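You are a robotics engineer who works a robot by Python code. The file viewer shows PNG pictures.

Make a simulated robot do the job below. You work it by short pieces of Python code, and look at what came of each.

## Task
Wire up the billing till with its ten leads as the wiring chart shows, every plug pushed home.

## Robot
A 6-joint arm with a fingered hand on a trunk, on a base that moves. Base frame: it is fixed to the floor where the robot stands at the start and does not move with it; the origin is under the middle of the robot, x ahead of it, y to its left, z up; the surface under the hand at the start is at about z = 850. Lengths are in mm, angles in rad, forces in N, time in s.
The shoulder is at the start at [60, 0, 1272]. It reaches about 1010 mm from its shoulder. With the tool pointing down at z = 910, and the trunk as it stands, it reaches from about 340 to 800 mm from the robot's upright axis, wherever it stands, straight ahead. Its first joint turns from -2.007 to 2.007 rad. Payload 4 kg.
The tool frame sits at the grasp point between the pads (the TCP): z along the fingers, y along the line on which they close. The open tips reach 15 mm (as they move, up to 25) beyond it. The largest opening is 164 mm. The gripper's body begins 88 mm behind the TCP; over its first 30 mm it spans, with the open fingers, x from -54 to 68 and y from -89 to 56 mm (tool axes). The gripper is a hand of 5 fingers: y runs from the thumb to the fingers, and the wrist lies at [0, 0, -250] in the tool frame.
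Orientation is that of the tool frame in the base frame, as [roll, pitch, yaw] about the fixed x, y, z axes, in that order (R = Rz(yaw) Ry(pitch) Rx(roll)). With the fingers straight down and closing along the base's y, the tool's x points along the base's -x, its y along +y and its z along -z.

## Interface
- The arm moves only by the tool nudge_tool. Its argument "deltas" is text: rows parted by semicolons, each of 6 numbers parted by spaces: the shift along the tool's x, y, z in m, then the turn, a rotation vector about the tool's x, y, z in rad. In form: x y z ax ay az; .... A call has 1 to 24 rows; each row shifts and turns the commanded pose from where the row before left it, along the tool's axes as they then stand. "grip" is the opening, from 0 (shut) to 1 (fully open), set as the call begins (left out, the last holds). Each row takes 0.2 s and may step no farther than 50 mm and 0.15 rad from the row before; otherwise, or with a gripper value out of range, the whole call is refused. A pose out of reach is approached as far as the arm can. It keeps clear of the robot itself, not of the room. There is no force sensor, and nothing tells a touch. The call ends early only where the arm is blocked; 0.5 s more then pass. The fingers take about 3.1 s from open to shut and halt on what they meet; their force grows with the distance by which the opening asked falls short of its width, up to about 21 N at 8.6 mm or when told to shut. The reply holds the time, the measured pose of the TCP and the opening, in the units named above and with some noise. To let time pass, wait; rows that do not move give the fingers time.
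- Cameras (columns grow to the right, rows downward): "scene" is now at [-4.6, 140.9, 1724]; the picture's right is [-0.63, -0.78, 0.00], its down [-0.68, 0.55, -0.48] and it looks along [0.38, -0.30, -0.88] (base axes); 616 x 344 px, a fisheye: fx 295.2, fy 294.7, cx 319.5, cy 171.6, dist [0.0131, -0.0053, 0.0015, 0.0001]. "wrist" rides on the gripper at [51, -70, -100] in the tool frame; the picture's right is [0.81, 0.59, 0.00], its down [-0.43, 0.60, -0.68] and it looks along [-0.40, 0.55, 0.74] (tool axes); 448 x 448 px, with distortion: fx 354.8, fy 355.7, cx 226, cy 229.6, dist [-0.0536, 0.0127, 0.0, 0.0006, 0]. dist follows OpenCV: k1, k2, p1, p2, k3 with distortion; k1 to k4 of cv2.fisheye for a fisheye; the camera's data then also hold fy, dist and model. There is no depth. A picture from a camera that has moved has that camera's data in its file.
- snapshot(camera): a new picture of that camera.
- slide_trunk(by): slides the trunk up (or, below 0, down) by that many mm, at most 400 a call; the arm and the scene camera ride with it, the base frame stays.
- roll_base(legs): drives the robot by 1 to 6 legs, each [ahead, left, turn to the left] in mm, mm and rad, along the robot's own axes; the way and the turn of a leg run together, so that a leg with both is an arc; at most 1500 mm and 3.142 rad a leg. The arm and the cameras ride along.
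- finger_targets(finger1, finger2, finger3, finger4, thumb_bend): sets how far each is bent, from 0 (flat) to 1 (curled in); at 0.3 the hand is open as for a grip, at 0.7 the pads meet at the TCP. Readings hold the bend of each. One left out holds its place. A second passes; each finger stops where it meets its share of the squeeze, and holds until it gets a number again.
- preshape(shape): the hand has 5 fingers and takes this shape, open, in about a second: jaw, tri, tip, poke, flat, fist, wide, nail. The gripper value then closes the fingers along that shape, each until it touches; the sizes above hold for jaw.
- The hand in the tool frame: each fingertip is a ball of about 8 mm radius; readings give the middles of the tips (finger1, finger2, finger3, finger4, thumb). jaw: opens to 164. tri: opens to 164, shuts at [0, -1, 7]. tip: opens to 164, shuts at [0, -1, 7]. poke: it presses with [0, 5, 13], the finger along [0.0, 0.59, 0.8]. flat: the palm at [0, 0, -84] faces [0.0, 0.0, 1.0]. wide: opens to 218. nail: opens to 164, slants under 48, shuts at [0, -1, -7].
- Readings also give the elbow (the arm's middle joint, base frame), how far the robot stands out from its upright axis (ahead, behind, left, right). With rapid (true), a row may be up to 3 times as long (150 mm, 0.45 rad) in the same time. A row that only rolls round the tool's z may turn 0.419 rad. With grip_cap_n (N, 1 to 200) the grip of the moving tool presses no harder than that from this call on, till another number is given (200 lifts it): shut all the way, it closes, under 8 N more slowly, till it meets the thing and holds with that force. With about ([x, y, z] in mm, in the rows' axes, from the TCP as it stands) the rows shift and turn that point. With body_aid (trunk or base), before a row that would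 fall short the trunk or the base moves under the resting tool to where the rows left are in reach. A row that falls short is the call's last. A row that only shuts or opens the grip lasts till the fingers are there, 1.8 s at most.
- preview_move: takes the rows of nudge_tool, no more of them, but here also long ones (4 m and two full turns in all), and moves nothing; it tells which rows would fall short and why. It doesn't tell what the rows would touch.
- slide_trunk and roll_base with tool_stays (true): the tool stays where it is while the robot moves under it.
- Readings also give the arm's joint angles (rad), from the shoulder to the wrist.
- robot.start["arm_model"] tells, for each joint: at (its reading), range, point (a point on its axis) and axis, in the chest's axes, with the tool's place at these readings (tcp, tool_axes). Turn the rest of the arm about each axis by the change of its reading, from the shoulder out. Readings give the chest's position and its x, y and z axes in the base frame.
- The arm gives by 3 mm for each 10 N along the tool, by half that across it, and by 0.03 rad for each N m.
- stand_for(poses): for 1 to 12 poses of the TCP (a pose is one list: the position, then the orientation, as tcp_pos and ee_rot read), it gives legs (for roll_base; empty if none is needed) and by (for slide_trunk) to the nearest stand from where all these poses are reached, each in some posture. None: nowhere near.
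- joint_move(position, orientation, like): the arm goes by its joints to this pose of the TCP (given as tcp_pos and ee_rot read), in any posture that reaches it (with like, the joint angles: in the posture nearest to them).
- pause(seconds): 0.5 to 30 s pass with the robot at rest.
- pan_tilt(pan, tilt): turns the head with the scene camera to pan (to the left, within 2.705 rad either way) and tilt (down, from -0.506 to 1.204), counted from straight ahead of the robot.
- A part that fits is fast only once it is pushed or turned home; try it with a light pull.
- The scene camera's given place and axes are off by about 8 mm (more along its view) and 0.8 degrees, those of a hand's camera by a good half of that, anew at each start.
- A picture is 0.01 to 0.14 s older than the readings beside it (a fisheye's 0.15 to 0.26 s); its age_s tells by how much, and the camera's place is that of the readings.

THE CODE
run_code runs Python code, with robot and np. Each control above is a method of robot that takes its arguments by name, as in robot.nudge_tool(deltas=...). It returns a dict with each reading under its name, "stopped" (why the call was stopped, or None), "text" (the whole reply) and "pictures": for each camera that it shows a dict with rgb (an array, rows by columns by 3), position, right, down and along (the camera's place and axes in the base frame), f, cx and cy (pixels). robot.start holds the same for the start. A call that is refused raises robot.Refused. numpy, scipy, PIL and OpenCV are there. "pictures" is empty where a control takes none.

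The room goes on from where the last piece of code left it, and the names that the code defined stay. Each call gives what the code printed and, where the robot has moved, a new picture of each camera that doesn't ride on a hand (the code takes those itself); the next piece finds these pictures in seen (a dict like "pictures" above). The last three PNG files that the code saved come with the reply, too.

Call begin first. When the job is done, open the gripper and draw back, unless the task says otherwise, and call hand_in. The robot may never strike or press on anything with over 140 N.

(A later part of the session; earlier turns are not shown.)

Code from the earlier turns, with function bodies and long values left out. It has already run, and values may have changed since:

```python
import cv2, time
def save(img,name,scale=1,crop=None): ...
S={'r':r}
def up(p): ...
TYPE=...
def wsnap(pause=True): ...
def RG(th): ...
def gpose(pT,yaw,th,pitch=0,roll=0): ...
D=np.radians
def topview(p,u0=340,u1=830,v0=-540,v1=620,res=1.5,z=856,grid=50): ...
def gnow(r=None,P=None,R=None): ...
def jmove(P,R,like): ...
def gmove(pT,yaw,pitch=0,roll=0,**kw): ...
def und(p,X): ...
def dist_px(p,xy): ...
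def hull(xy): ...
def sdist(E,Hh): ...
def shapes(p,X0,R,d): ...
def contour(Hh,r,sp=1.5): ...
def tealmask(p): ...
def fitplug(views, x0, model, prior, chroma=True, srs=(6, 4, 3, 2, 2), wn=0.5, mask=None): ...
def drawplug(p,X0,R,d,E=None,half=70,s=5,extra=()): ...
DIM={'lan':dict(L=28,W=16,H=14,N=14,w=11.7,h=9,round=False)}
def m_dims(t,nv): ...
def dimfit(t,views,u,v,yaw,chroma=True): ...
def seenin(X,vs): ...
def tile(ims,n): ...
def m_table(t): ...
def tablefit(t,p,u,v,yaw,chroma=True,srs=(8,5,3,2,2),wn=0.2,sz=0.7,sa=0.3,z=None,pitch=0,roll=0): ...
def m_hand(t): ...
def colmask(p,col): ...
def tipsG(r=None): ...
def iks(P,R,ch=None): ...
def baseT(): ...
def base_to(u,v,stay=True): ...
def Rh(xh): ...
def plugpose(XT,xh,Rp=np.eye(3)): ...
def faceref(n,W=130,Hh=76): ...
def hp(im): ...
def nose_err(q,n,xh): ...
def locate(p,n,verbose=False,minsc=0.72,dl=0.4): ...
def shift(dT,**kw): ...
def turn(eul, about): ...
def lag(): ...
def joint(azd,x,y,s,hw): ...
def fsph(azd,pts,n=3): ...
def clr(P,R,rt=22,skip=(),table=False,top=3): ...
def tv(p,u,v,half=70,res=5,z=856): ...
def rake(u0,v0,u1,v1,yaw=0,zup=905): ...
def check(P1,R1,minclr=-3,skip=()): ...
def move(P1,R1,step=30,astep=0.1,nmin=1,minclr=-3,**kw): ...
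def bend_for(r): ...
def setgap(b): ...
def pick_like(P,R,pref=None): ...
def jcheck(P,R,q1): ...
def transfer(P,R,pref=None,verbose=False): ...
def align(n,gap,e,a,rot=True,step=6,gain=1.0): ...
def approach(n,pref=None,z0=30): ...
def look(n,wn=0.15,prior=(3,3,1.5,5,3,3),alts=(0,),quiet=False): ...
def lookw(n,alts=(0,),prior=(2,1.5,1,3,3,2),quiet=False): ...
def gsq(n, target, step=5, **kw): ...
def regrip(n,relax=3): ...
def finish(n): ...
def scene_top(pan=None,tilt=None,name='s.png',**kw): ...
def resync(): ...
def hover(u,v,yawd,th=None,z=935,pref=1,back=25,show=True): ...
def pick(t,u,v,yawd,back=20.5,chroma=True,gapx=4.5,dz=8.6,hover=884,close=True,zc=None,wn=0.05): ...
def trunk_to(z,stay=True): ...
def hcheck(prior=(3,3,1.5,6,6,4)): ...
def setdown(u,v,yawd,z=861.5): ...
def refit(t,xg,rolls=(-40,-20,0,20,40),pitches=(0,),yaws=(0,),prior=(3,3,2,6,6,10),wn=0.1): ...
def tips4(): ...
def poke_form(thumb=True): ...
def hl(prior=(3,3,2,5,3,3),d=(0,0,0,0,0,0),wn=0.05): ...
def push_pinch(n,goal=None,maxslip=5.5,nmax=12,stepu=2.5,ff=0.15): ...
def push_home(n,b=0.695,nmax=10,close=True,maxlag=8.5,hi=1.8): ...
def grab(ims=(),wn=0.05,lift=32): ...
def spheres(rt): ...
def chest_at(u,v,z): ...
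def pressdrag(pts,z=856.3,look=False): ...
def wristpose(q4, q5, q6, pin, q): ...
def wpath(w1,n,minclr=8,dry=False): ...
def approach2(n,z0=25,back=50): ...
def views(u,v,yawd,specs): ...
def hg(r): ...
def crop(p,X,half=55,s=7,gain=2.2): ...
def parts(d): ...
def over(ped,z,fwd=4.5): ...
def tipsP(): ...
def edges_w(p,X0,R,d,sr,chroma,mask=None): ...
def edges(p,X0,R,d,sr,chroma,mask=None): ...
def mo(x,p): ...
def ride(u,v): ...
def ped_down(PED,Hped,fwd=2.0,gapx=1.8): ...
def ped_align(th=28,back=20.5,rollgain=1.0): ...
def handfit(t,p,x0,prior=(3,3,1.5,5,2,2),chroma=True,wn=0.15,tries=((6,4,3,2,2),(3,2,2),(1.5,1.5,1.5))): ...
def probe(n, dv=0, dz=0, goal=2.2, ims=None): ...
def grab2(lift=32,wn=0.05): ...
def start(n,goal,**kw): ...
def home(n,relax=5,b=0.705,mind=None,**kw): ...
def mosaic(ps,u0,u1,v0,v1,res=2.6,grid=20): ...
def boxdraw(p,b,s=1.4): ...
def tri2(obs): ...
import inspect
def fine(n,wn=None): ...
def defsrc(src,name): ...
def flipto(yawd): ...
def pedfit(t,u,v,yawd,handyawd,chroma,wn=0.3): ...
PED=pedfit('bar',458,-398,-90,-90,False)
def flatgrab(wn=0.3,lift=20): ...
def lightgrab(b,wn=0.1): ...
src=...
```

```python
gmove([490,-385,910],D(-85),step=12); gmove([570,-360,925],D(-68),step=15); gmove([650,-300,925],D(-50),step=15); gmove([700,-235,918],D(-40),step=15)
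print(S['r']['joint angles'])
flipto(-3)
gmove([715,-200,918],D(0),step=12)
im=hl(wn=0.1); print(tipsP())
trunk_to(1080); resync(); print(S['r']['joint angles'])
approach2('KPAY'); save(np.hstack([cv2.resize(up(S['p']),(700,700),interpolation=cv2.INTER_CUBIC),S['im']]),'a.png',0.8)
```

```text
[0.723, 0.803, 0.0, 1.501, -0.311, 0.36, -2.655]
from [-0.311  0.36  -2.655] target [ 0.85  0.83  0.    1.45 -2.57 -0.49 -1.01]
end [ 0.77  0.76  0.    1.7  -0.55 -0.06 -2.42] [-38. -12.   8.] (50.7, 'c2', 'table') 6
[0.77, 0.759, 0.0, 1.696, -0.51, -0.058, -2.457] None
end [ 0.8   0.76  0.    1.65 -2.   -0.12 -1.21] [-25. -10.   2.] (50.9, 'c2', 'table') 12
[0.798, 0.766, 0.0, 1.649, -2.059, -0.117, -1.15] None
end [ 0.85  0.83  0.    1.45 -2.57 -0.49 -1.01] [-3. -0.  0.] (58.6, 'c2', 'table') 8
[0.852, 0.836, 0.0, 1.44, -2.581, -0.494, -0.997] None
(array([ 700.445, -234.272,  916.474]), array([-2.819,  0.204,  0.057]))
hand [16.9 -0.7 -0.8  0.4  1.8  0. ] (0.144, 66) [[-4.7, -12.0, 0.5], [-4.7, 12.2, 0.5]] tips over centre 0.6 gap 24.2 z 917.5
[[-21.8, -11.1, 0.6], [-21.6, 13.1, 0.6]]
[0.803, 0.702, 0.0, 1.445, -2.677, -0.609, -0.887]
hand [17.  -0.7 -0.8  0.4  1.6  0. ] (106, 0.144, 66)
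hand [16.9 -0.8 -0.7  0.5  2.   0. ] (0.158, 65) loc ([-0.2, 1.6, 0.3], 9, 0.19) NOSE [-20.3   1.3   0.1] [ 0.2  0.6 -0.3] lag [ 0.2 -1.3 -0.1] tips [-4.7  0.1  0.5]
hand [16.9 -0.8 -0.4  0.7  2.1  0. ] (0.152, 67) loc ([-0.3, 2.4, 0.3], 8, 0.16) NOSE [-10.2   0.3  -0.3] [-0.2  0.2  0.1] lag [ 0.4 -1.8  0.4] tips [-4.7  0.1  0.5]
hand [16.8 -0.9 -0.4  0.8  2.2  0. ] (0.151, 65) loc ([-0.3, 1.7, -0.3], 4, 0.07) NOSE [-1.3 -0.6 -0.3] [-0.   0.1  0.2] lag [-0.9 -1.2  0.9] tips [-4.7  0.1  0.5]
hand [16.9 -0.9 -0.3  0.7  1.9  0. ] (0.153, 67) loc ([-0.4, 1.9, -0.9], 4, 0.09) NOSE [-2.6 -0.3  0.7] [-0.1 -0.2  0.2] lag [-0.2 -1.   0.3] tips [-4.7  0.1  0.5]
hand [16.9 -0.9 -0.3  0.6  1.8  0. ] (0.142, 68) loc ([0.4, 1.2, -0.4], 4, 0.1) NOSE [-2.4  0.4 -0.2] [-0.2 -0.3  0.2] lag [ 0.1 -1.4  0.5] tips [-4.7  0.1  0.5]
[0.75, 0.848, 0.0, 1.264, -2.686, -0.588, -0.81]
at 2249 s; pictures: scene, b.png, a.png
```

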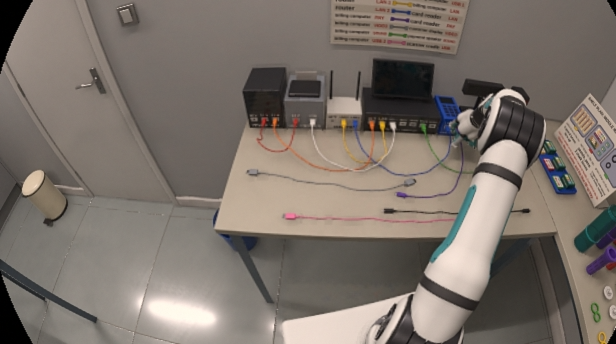

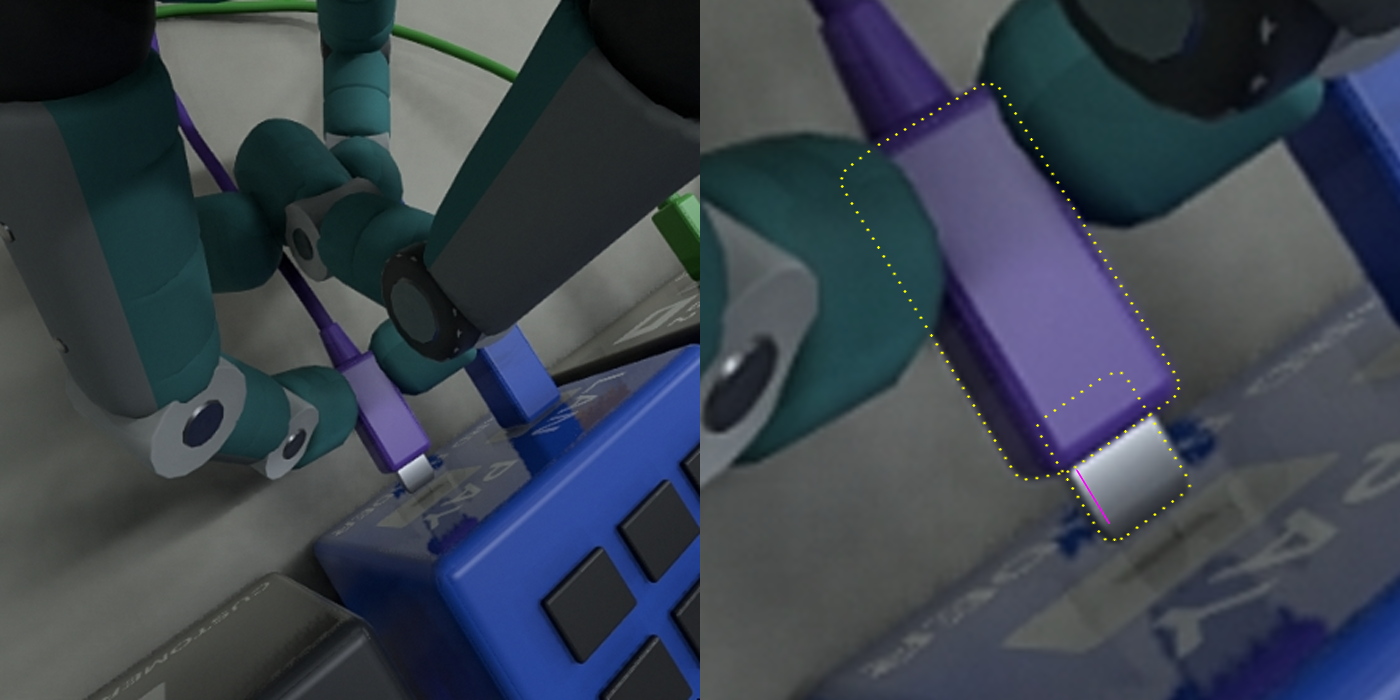

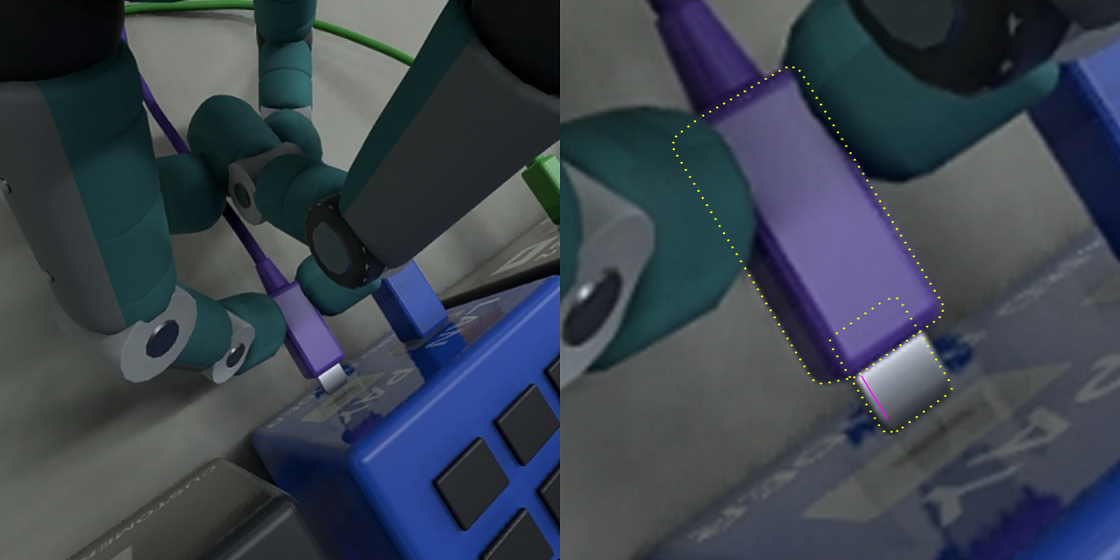

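```python
XH0=S['xh'].copy()
push_pinch('KPAY',goal=6.2,maxslip=2.0,nmax=7,stepu=2.0)
```

```text
hand [16.5 -0.7 -0.5  1.3  2.3  0. ] (0.155, 63) loc ([-0.2, 1.8, 0.9], 4, 0.09) NOSE [-0.6  0.7 -0.5] [0.5 0.2 0.2] lag [ 0.  -1.6  0.7] tips [-4.7  0.1  1. ]
hand [15.5  0.  -0.9  3.1  2.5  0. ] (0.175, 62) loc ([-0.2, 2.3, -0.4], 3, 0.05) NOSE [ 0.6  0.5 -0.5] [2.3 0.4 0.2] lag [-0.2 -0.9  0.5] tips [-6.1  0.2  1.4]
hand [14.6 -0.1 -1.4  2.9  3.6  0. ] (0.145, 61) loc ([-0.0, 1.3, 0.4], 2, 0.05) NOSE [ 1.1  0.5 -0.6] [2.1 1.5 0.2] lag [ 0.4 -1.2 -0.1] tips [-7.1  0.1  0.6]
hand [13.8 -0.1 -1.1  2.9  3.4  0. ] (0.153, 61) loc ([0.2, 1.6, 0.1], 2, 0.07) NOSE [ 1.2  0.4 -0.9] [2.2 1.4 0.2] lag [ 1.  -0.7  0.2] tips [-7.2 -0.2  1.2]
hand [13.5 -0.4 -1.   2.4  2.8  0. ] (0.16, 62) loc ([-0.1, 1.4, -0.1], 2, 0.07) NOSE [ 1.3  0.3 -0.7] [1.6 0.8 0.3] lag [ 2.1 -0.2 -0.1] tips [-7.2 -0.2  1.2]
slip 0.9
at 2254 s; pictures: scene, b.png
```

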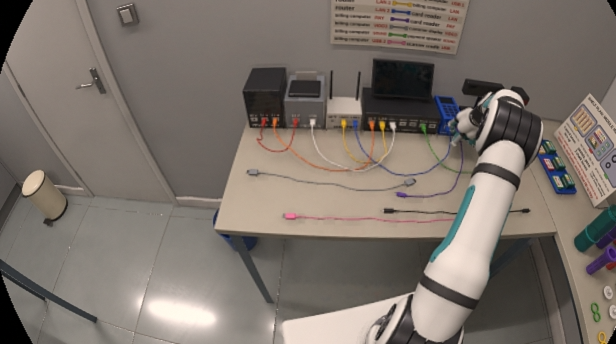

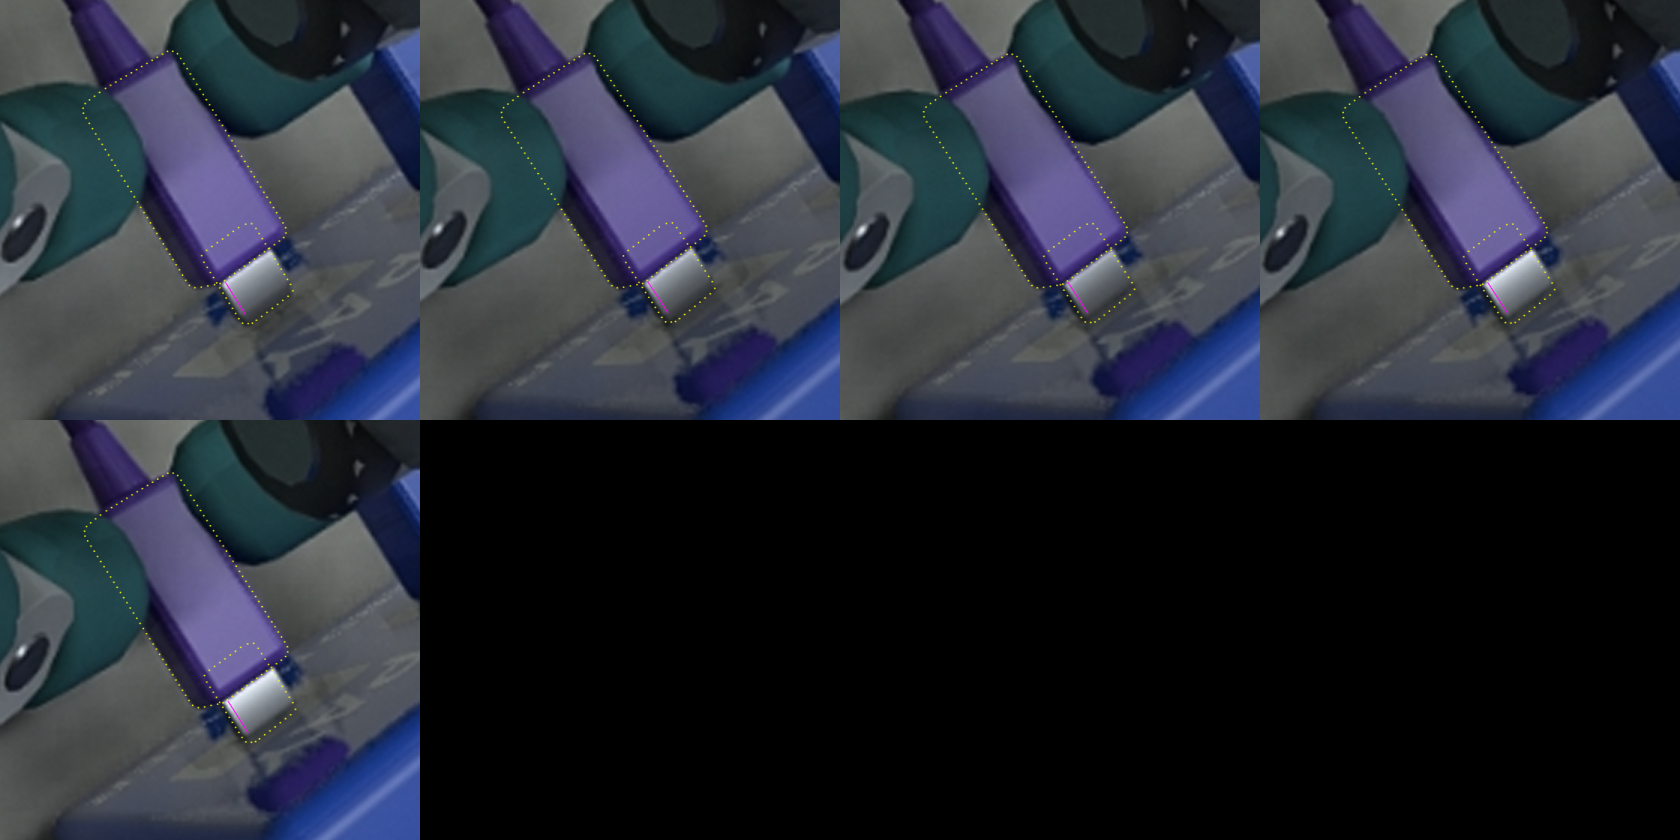

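```python
def pushmore(n,k=4,du=1.5,maxslip=2.5,ff=0.15):
    N=DIM[TYPE[n]]['N']; rel=lambda:S['xh'][0]-tipsG()[:,0].mean(); r0=rel(); ims=[]
    for i in range(k):
        e,a=S['e'],S['a']; lev=N-e[0]/2+rel()
        d=np.array([du,np.clip(D(a[0])*lev*0.6,-1,1),np.clip(ff-D(a[1]-0.2)*lev*0.7,-1.0,1.2)])
        shift(d,step=2,minclr=-6); e,a=look(n,0.001,alts=(0,-1.8,1.8)); ims.append(S['im']); print('   rel %.1f'%rel(),tipsP())
        if e[0]>N-0.5 or r0-rel()>maxslip or S['st'][2]<30: break
    S['depth']=e[0]; save(tile([cv2.resize(i,(420,420),interpolation=cv2.INTER_AREA) for i in ims[-8:]],4),'b.png')
pushmore('KPAY',4)
```

```text
hand [12.7 -0.6 -1.   2.2  1.9  0. ] (0.159, 61) loc ([0.3, 1.5, -0.3], 2, 0.08) NOSE [ 1.9  0.9 -1.4] [ 1.5 -0.1  0.3] lag [ 2.2 -0.5  0.7] tips [-8.5 -0.6  0.3]
   rel 21.1 [[-21.2, -10.8, -0.1], [-21.1, 12.4, 1.3]]
hand [16.  -0.7 -1.7  1.2  2.2  0. ] (0.193, 60) loc ([0.3, 1.2, 0.2], 2, 0.06) NOSE [ 6.6  0.4 -0.7] [0.4 0.2 0.3] lag [ 2.3  0.1 -0.5] tips [-8.8 -0.2  0.1]
   rel 24.8 [[-25.0, -10.3, -0.1], [-24.6, 12.2, 1.8]]
at 2257 s; pictures: scene, b.png
```

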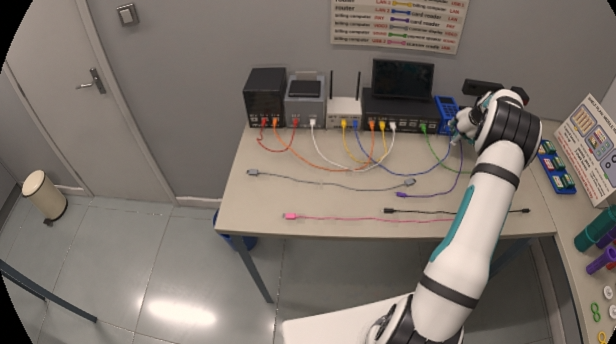

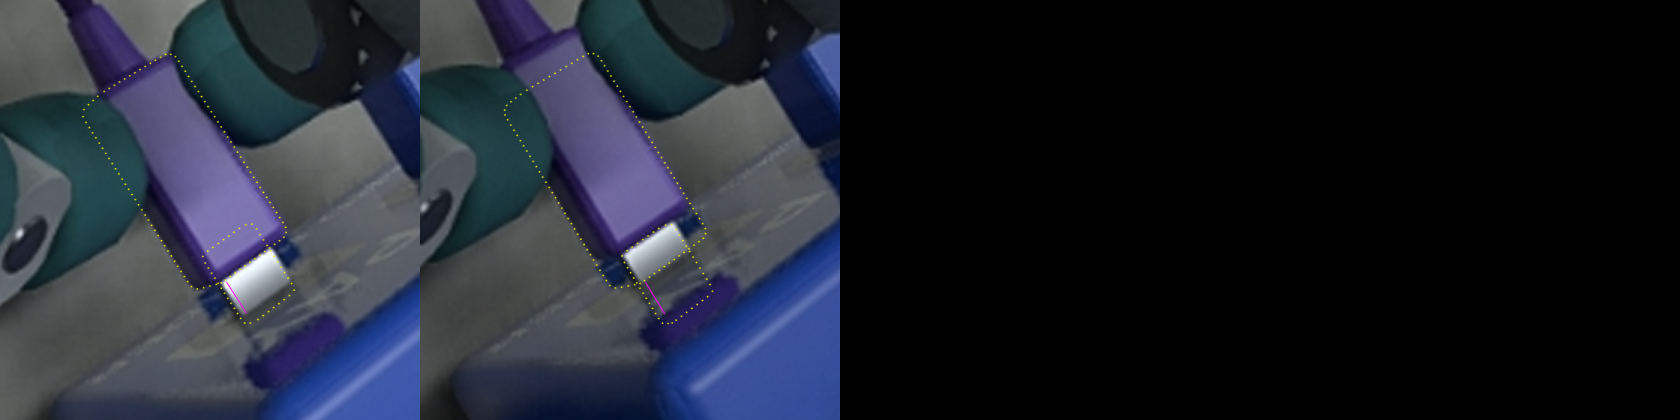

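```python
def pushmore(n,k=4,du=1.5,maxslip=2.5,ff=0.15):
    N=DIM[TYPE[n]]['N']; rel=lambda:S['xh'][0]-tipsG()[:,0].mean(); r0=rel(); ims=[]
    for i in range(k):
        e,a=S['e'],S['a']; lev=N-e[0]/2+rel(); r1=rel()
        d=np.array([du,np.clip(D(a[0])*lev*0.6,-1,1),np.clip(ff-D(a[1]-0.2)*lev*0.7,-1.0,1.2)])
        shift(d,step=2,minclr=-6); S['xh'][0]=r1+tipsG()[:,0].mean(); e,a=look(n,0.001,alts=(0,-1.5),prior=(1.5,2,1.5,4,3,3)); ims.append(S['im']); print('   rel %.1f'%rel(),tipsP())
        if e[0]>N-0.5 or r0-rel()>maxslip or S['st'][2]<30: break
    S['depth']=e[0]; save(np.hstack([cv2.resize(i,(420,420),interpolation=cv2.INTER_AREA) for i in ims[-4:]]),'b.png')
S['xh']=np.array([12.2,-0.6,-1.2,1.8,2,0]); e,a=look('KPAY',0.001,prior=(1.5,2,1.5,4,3,3))
pushmore('KPAY',4)
```

```text
hand [11.9 -0.8 -1.4  1.6  2.3  0. ] (0.182, 58) loc ([0.3, 1.1, 0.3], 2, 0.06) NOSE [ 2.5  0.2 -0.5] [0.7 0.3 0.3] lag [ 2.4  0.2 -0.5] tips [-8.8 -0.2  0.1]
hand [11.2 -0.9 -1.4  1.6  2.2  0. ] (0.168, 56) loc ([-0.8, 0.6, -0.1], 2, 0.06) NOSE [ 2.9  0.4 -0.6] [0.8 0.2 0.2] lag [ 2.7  0.2 -0.3] tips [-9.5 -1.2  0.4]
   rel 20.7 [[-20.9, -11.2, 0.7], [-20.6, 11.7, 1.4]]
hand [10.3 -0.9 -1.5  1.5  2.1  0. ] (0.177, 56) loc ([0.2, 0.2, 0.2], 1, 0.0) NOSE [ 3.1 -0.4  0.5] [0.7 0.1 0.3] lag [ 3.1  1.1 -1.4] tips [-10.1  -0.8  -0.1]
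   rel 20.3 [[-21.0, -11.0, 0.8], [-19.7, 12.4, 0.6]]
hand [ 9.5 -1.6 -1.9  0.2  2.6  0. ] (0.179, 52) loc None NOSE [ 2.6 -0.6 -0.1] [-0.7  0.6  0.3] lag [ 4.3  0.7 -1. ] tips [-10.6  -0.6   0.6]
   rel 20.1 [[-20.0, -10.9, 0.9], [-20.3, 12.9, 2.2]]
hand [ 8.7 -1.7 -2.  -0.4  3.   0. ] (0.176, 53) loc None NOSE [ 3.7 -1.4 -0.8] [-1.3  1.   0.3] lag [ 4.   1.2 -0.5] tips [-10.8  -0.2   0.3]
   rel 19.5 [[-19.6, -10.2, 0.4], [-19.7, 12.8, 2.2]]
at 2261 s; pictures: scene, b.png
```

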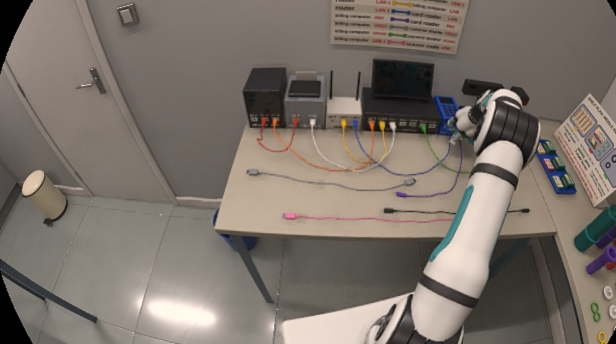

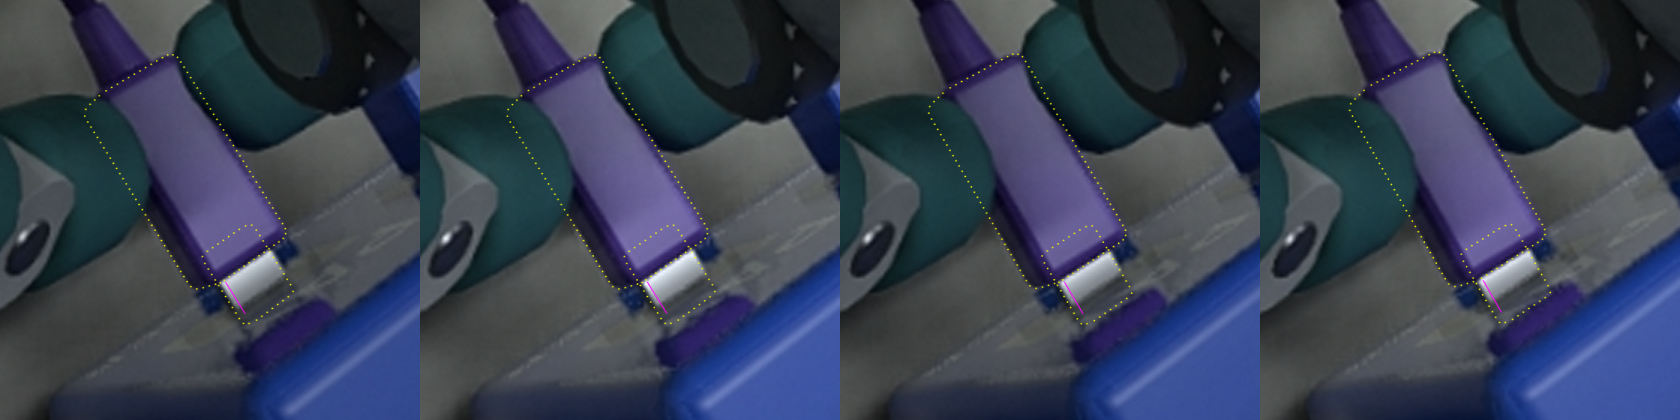

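```python
P,R=S['cmd']; print(clr(S['q']['P'],S['q']['R'],14,top=5))
pushmore('KPAY',3,du=1.3,maxslip=2.5)
print(clr(S['q']['P'],S['q']['R'],14,top=5))
```

```text
[(-0.4, 'f4', 'KLAN'), (3.1, 'f4', 'K'), (3.5, 'f1', 'K'), (8.1, 'f1', 'D'), (10.8, 'f4', 'KLANc')]
hand [ 8.7 -1.2 -2.1  0.2  2.7  0. ] (0.141, 57) loc None NOSE [ 6.7 -0.4 -0.5] [-0.7  0.7  0.3] lag [ 2.2  0.4 -1. ] tips [-10.8  -0.2   0.3]
   rel 19.5 [[-19.6, -10.4, 0.6], [-19.5, 12.6, 2.4]]
[(-0.5, 'f4', 'KLAN'), (0.1, 'f4', 'K'), (0.5, 'f1', 'K'), (5.4, 'f1', 'D'), (10.3, 'th', 'K')]
at 2262 s; pictures: scene, b.png
```

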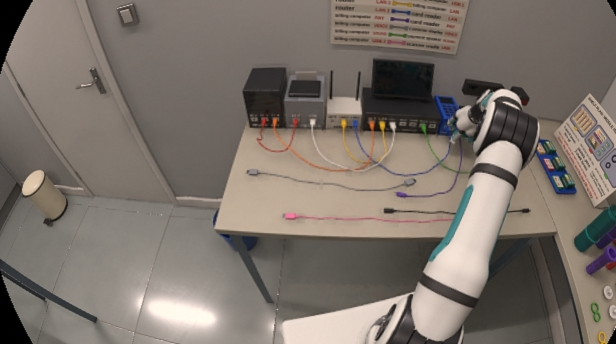

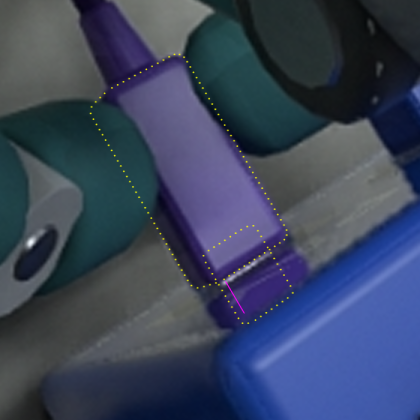

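```python
S['depth']=6.3
home('KPAY',relax=7,b=0.705)
```

```text
hand [20.6 -1.6 -0.6 -0.5  2.5 -0.2] (0.126, 96) loc ([-0.1, 1.5, -0.5], 4, 0.11) NOSE [ 6.7  0.6 -0.5] [-1.3  0.3  0.1] lag [-1.  -1.2  1. ] tips [-5.3  3.2  0.4] 40.9
hand [37.8 -0.5 -0.5  1.2 -0.5 -0.2] (0.131, 110) loc ([0.5, 1.6, -1.0], 5, 0.16) NOSE [ 6.8  0.6 -0.5] [ 1.3 -0.6  0. ] lag [-0.2 -2.2  1. ] tips [0.  0.1 0.4] 34.6
hand [37.5  0.8 -0.9  1.1 -0.6 -0.3] (0.126, 111) loc ([-0.1, 1.7, -0.4], 5, 0.15) NOSE [ 6.9  0.8 -0.8] [ 1.2 -0.7  0. ] lag [-0.1 -2.   0.8] tips [0.  0.1 0.4] 34.6
hand [37.5  1.3 -0.9  0.5 -1.9 -0.2] (0.15, 106) loc ([-0.2, 1.6, -0.3], 5, 0.15) NOSE [ 6.5  0.8 -0.5] [ 0.6 -1.9  0. ] lag [ 0.3 -1.5  0.6] tips [-1.4 -0.2 -0.7] 19.0
hand [32.9 -0.7 -0.3  1.8 -5.5 -0.3] (0.148, 90) loc ([0.2, 2.4, -0.4], 4, 0.05) NOSE [ 6.4  0.8 -0.3] [ 1.8 -5.5  0. ] lag [ 1.4 -2.5  0.7] tips [-1.4 -1.1  0.2] 14.0
hand [31.4 -0.1 -2.1  1.4 -3.9 -0.3] (0.194, 80) loc ([-1.1, 3.0, -1.5], 4, 0.09) NOSE [ 6.9  0.9 -0.7] [ 1.5 -3.9  0. ] lag [ 1.3 -1.6  0.4] tips [-4.2  0.6 -1.8] 15.7
hand [30.9 -0.5 -2.6 -1.  -3.5 -0.3] (0.133, 92) loc ([-0.0, 1.3, -0.1], 4, 0.1) NOSE [ 6.6  0.7 -0.4] [-0.9 -3.2  0. ] lag [ 3.1 -1.5  1. ] tips [-3.   1.8 -0.9] 15.1
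3
at 2278 s; pictures: scene, a.png, b.png
```

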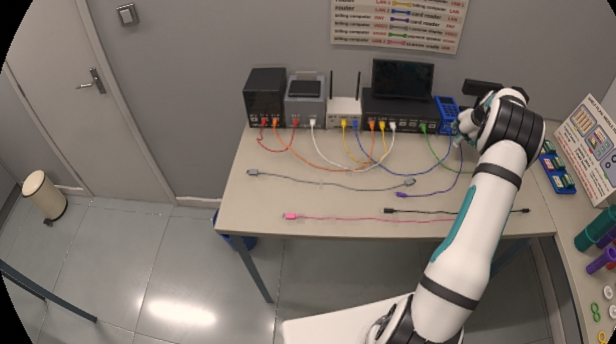

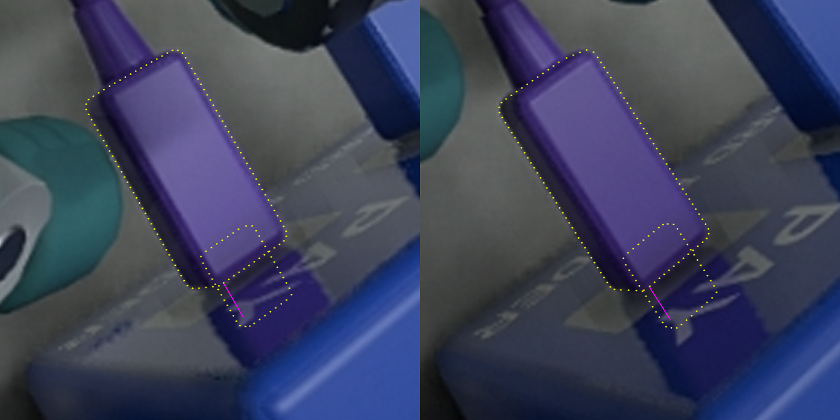

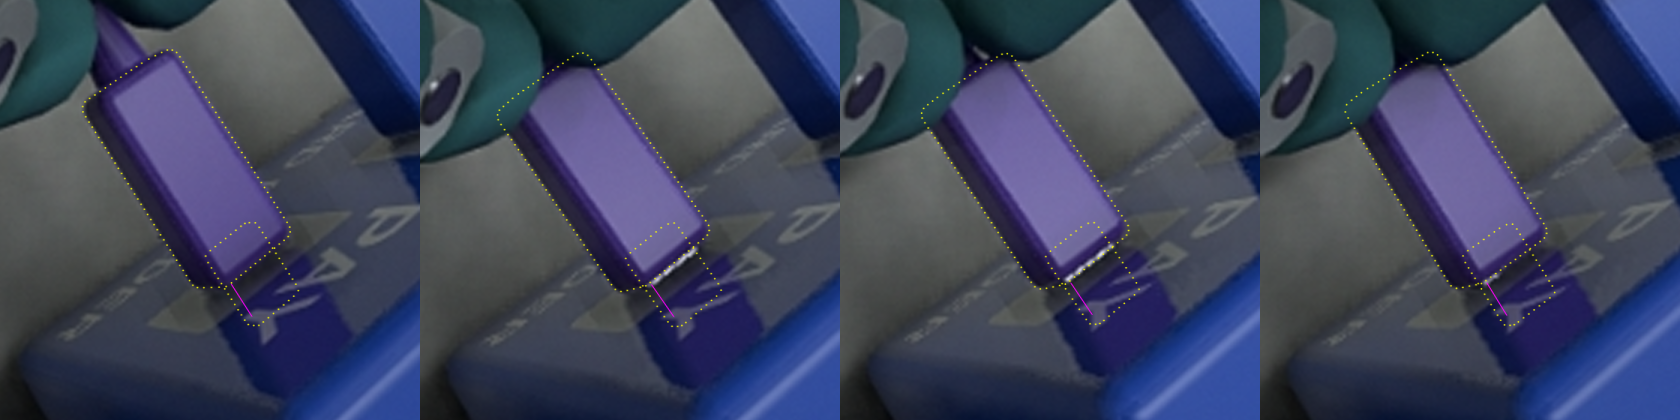

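```python
shift([0.5,0,2],step=2,minclr=-6); e,a=lookw('KPAY')
finish('KPAY')
shift([-40,0,10],step=25)
trunk_to(1170); resync()
gmove([620,-300,1000],D(0))
scene_top(u0=340,u1=830,v0=-460,v1=620,res=1.4)
print(S['r']['joint angles'])
```

```text
hand [31.  -1.1 -4.7  0.9 -2.7 -0.3] (0.13, 89) loc ([0.3, 2.0, -0.4], 4, 0.1) NOSE [ 6.9  0.8 -0.6] [ 1.1 -2.5  0. ] lag [ 3.5 -2.1  0.9] tips [-4.  -0.9 -1.1] 13.0
hand [40.  -1.7 -9.6  0.6 -1.5 -0.3] (0.125, 107) loc ([-0.3, 1.3, -0.5], 4, 0.06) NOSE [ 7.   0.6 -0.4] [ 0.7 -1.7  0. ] lag [-0.6 -2.5  1. ] tips [1.2 0.1 0.6] 35.2
FINAL depth 7.0 of 6.6
[1.03, 0.668, 0.0, 1.504, -2.56, -0.679, -1.183]
at 2290 s; pictures: scene, c.png, s.png
```

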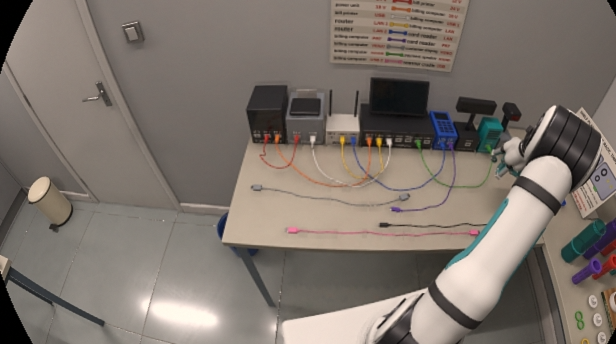

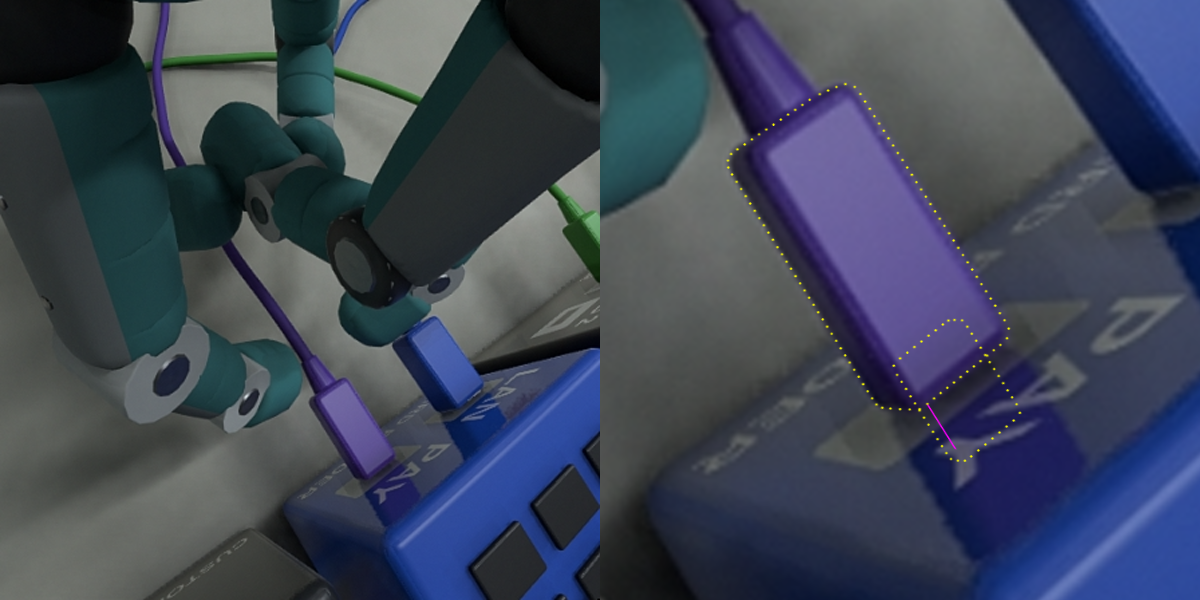

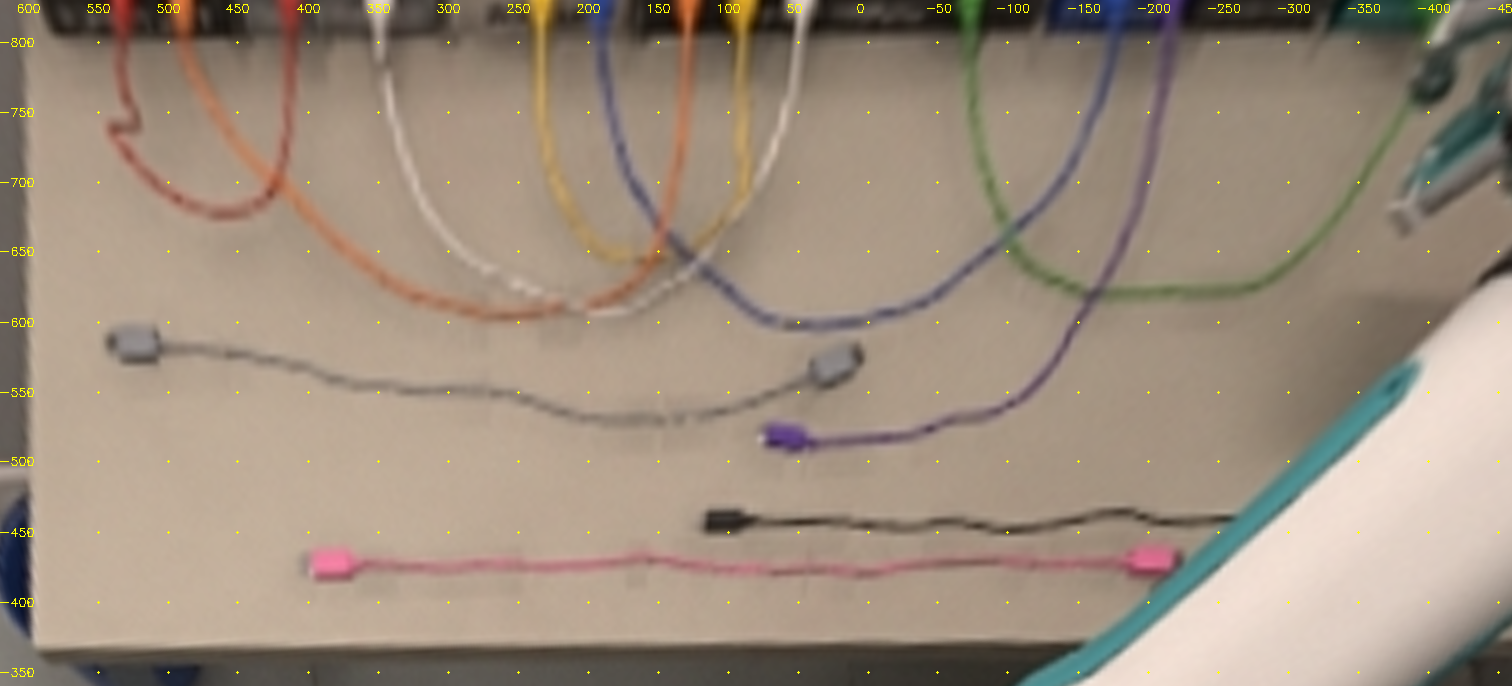

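```python
gmove([620,-150,1000],D(5))
ride(2,-10)
hover(572,3,-66,th=29,z=940,pref=1,show=False); print(S['r']['joint angles'])
p1=S['p']; gmove([520,75,935],D(-90)); p2=wsnap()
save(mosaic([p1,p2],480,630,-50,120,res=5,grid=10),'c.png')
PED=pedfit('pay',516,70,85,-95,True,wn=0.1); print(PED)
```

```text
base (array([  1.744, -14.107]), -0.003) [0.833, 0.454, 0.0, 1.855, -2.487, -0.511, -1.19]
clear at pick [(9.0, 'c2', 'table'), (9.0, 'c3', 'table')]
to [-0.06  0.47  0.    2.02 -0.78  0.76 -1.07] (90.0, 'c2', 'table') 940 
[-0.059, 0.473, 0.0, 2.018, -0.784, 0.754, -1.072]
ped [518.1  69.5 855.2  77.7   0.   -0. ] (126, 0.14)
[ 512.23    42.781  855.188 -102.298    0.031   -0.023]
at 2305 s; pictures: scene, c.png, a.png
```

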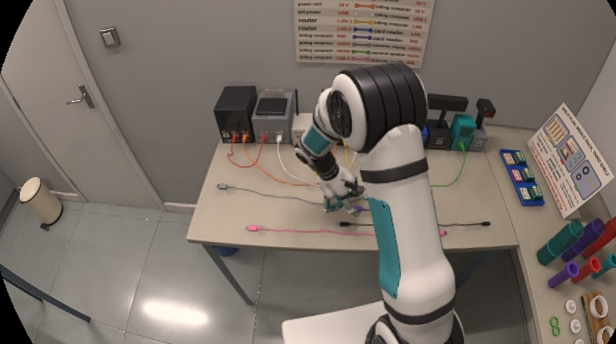

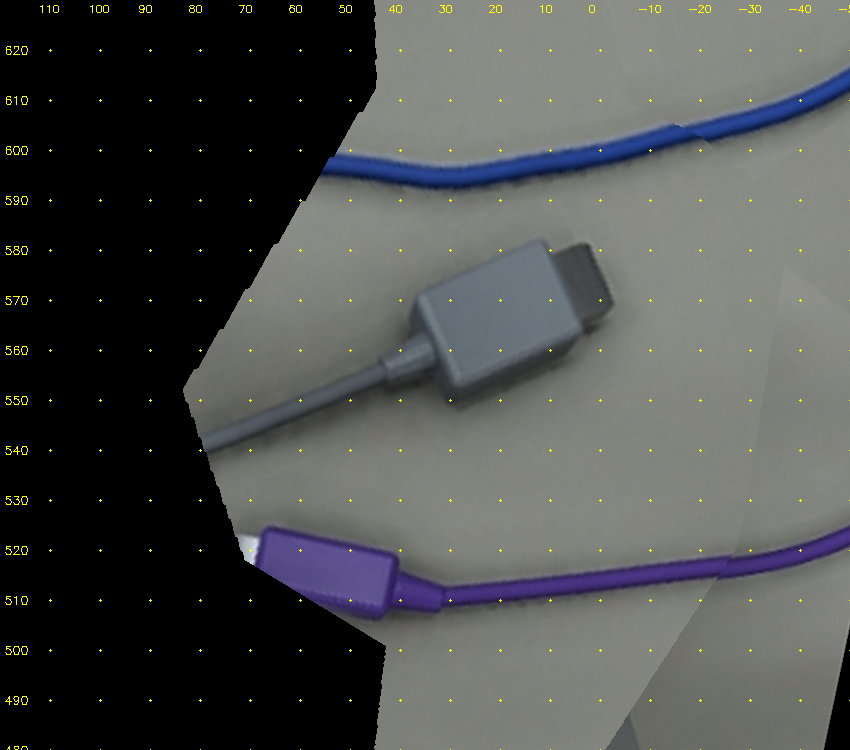

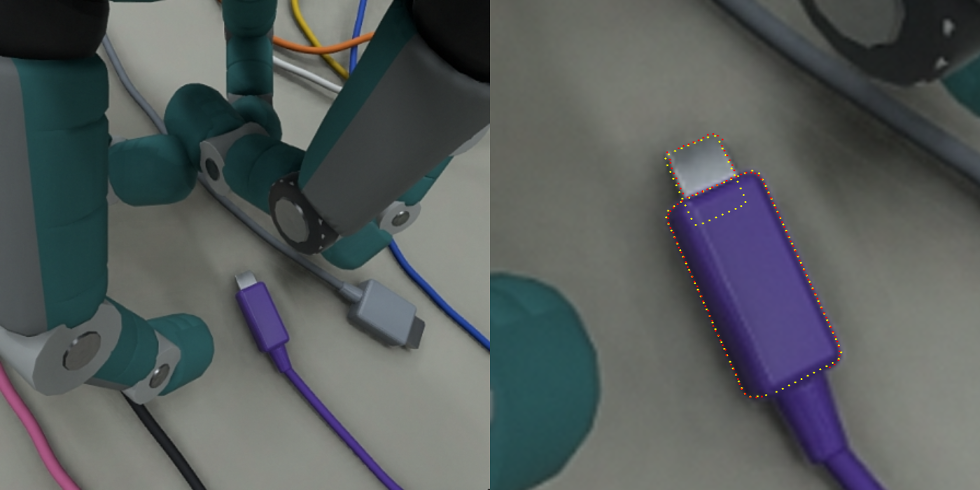

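```python
gmove([550,35,905],D(-75))
pick('vid',571,7,-66,back=19.5,dz=7.8,gapx=1.5,close=False,chroma=False,wn=0.3)
```

```text
table [570.    9.5 855.6 -67.    0.   -0. ] (161, 0.242)
Traceback (most recent call last):
  File "code296", line 2, in <module>
    pick('vid',571,7,-66,back=19.5,dz=7.8,gapx=1.5,close=False,chroma=False,wn=0.3)
    ~~~~^^^^^^^^^^^^^^^^^^^^^^^^^^^^^^^^^^^^^^^^^^^^^^^^^^^^^^^^^^^^^^^^^^^^^^^^^^^
AssertionError: (None, 'fit')
at 2308 s; pictures: scene, b.png
```

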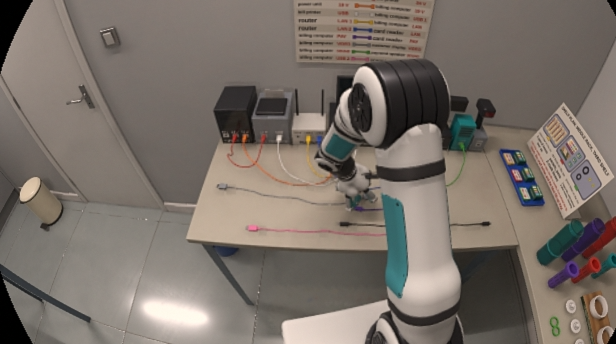

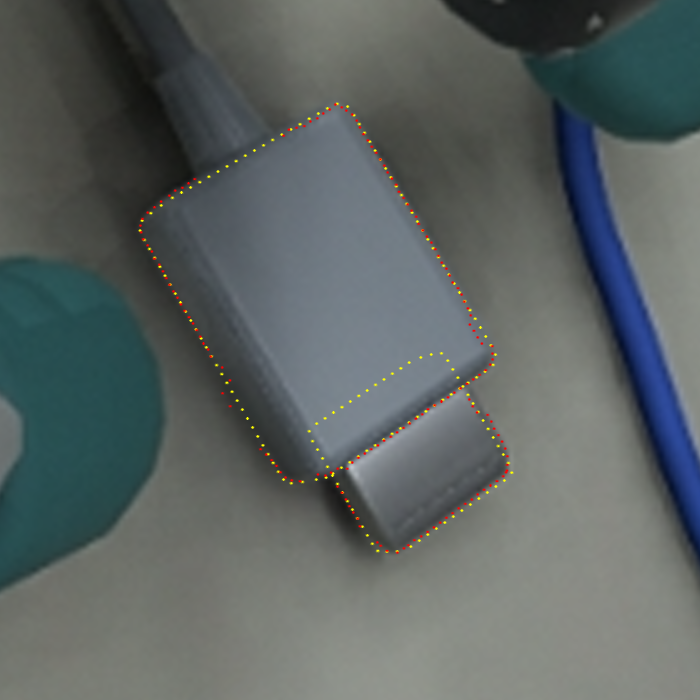

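```python
defsrc(inspect.getsource(pick).replace("st[1]<0.23","st[1]<0.3"),'pick')
pick('vid',570,9.5,-67,back=19.5,dz=7.8,gapx=1.5,close=False,chroma=False,wn=0.3)
```

```text
table [569.4   9.  855.8 -67.1   0.   -0. ] (160, 0.252)
low [ 18.4  -0.1 -16.    0.2   0.    0. ] (151, 0.218, 73)
down 858.4 [20.3  0.3 -3.2  0.2  0.   0. ] (178, 0.245, 83) [[1.3, -20.4, 1.3], [1.1, 21.3, 1.6]]
at 2314 s; pictures: scene, b.png
```

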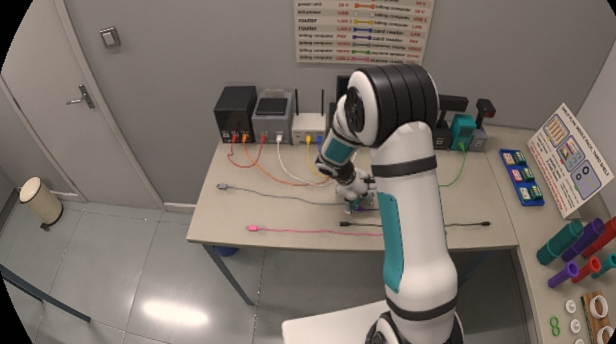

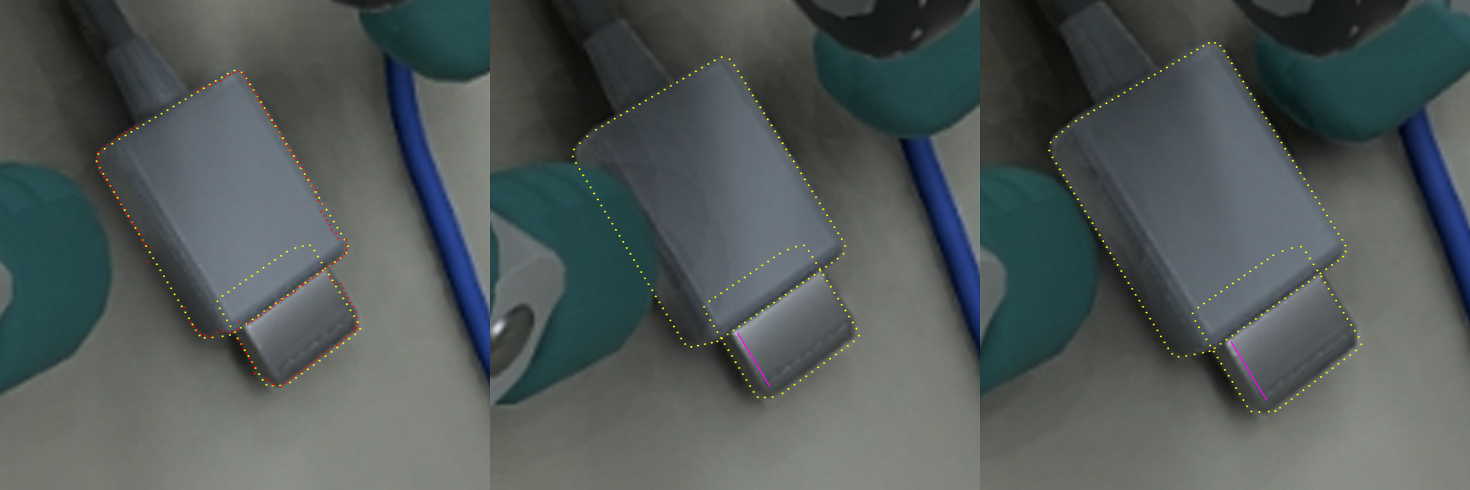

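```python
shift([0.8,0.4,-1.0],step=2); S['xh'][1]-=0.8
lightgrab(0.695,wn=0.3)
```

```text
hand [21.2 -1.1 -6.3  0.3  4.6  0. ] (0.232, 47) [[2.8, -16.0, -2.6], [2.3, 16.1, -2.4]] tips over centre 2.3 gap 32.1 z 862.3
hand [21.  -0.6 -8.1  0.8  4.7  0. ] (0.206, 56) [[2.4, -16.2, -3.3], [0.6, 15.9, -4.6]] tips over centre 2.5 gap 32.2 z 864.2
hand [ 21.8  -0.4 -10.6   1.1   4.6   0. ] (0.212, 53) [[2.4, -16.6, -5.8], [1.5, 16.6, -5.6]] tips over centre 3.4 gap 33.2 z 867.4
hand [ 21.9  -0.7 -10.3   0.8   4.1   0. ] (0.197, 58) [[2.4, -16.6, -5.8], [1.5, 16.6, -5.6]] tips over centre 3.2 gap 33.2 z 872.5
hand [ 21.9  -0.7 -10.2   0.8   3.9   0. ] (0.194, 60) [[2.4, -16.6, -5.8], [1.5, 16.6, -5.6]] tips over centre 3.2 gap 33.2 z 880.8
[[-20.0, -15.7, 3.1], [-20.5, 17.6, 3.3]]
at 2326 s; pictures: scene, a.png
```

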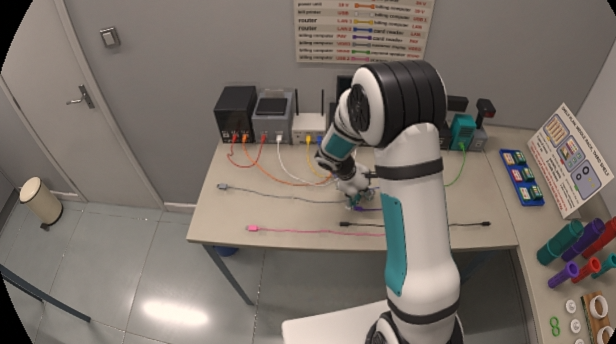

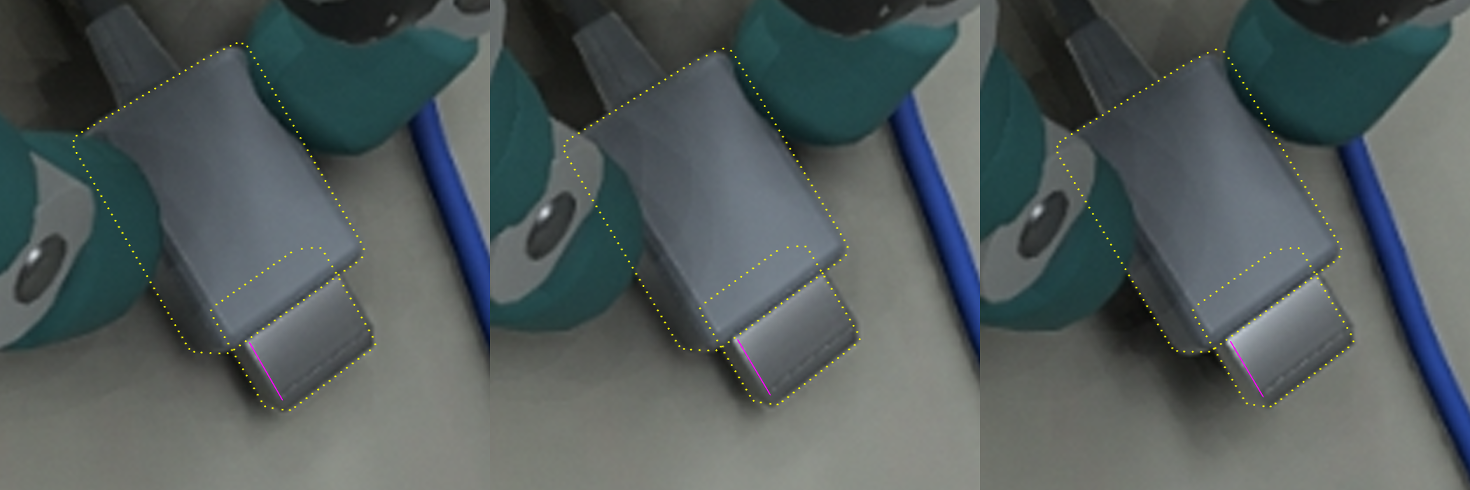

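```python
S['wn']=0.3
gmove([552,35,892],D(-75),step=6); gmove([528,62,892],D(-95),step=6); gmove([521,85,892],D(-103),step=6); gmove([517,64,890],D(-103),step=5)
im=hl(wn=0.3); save(np.hstack([cv2.resize(up(S['p']),(700,700),interpolation=cv2.INTER_CUBIC),im]),'a.png',0.8)
```

```text
hand [ 22.1  -0.3 -10.6   1.9   2.7   0. ] (0.202, 60) [[2.4, -16.6, -5.8], [1.4, 15.2, -5.0]] tips over centre 4.2 gap 31.8 z 890.2
at 2331 s; pictures: scene, a.png
```

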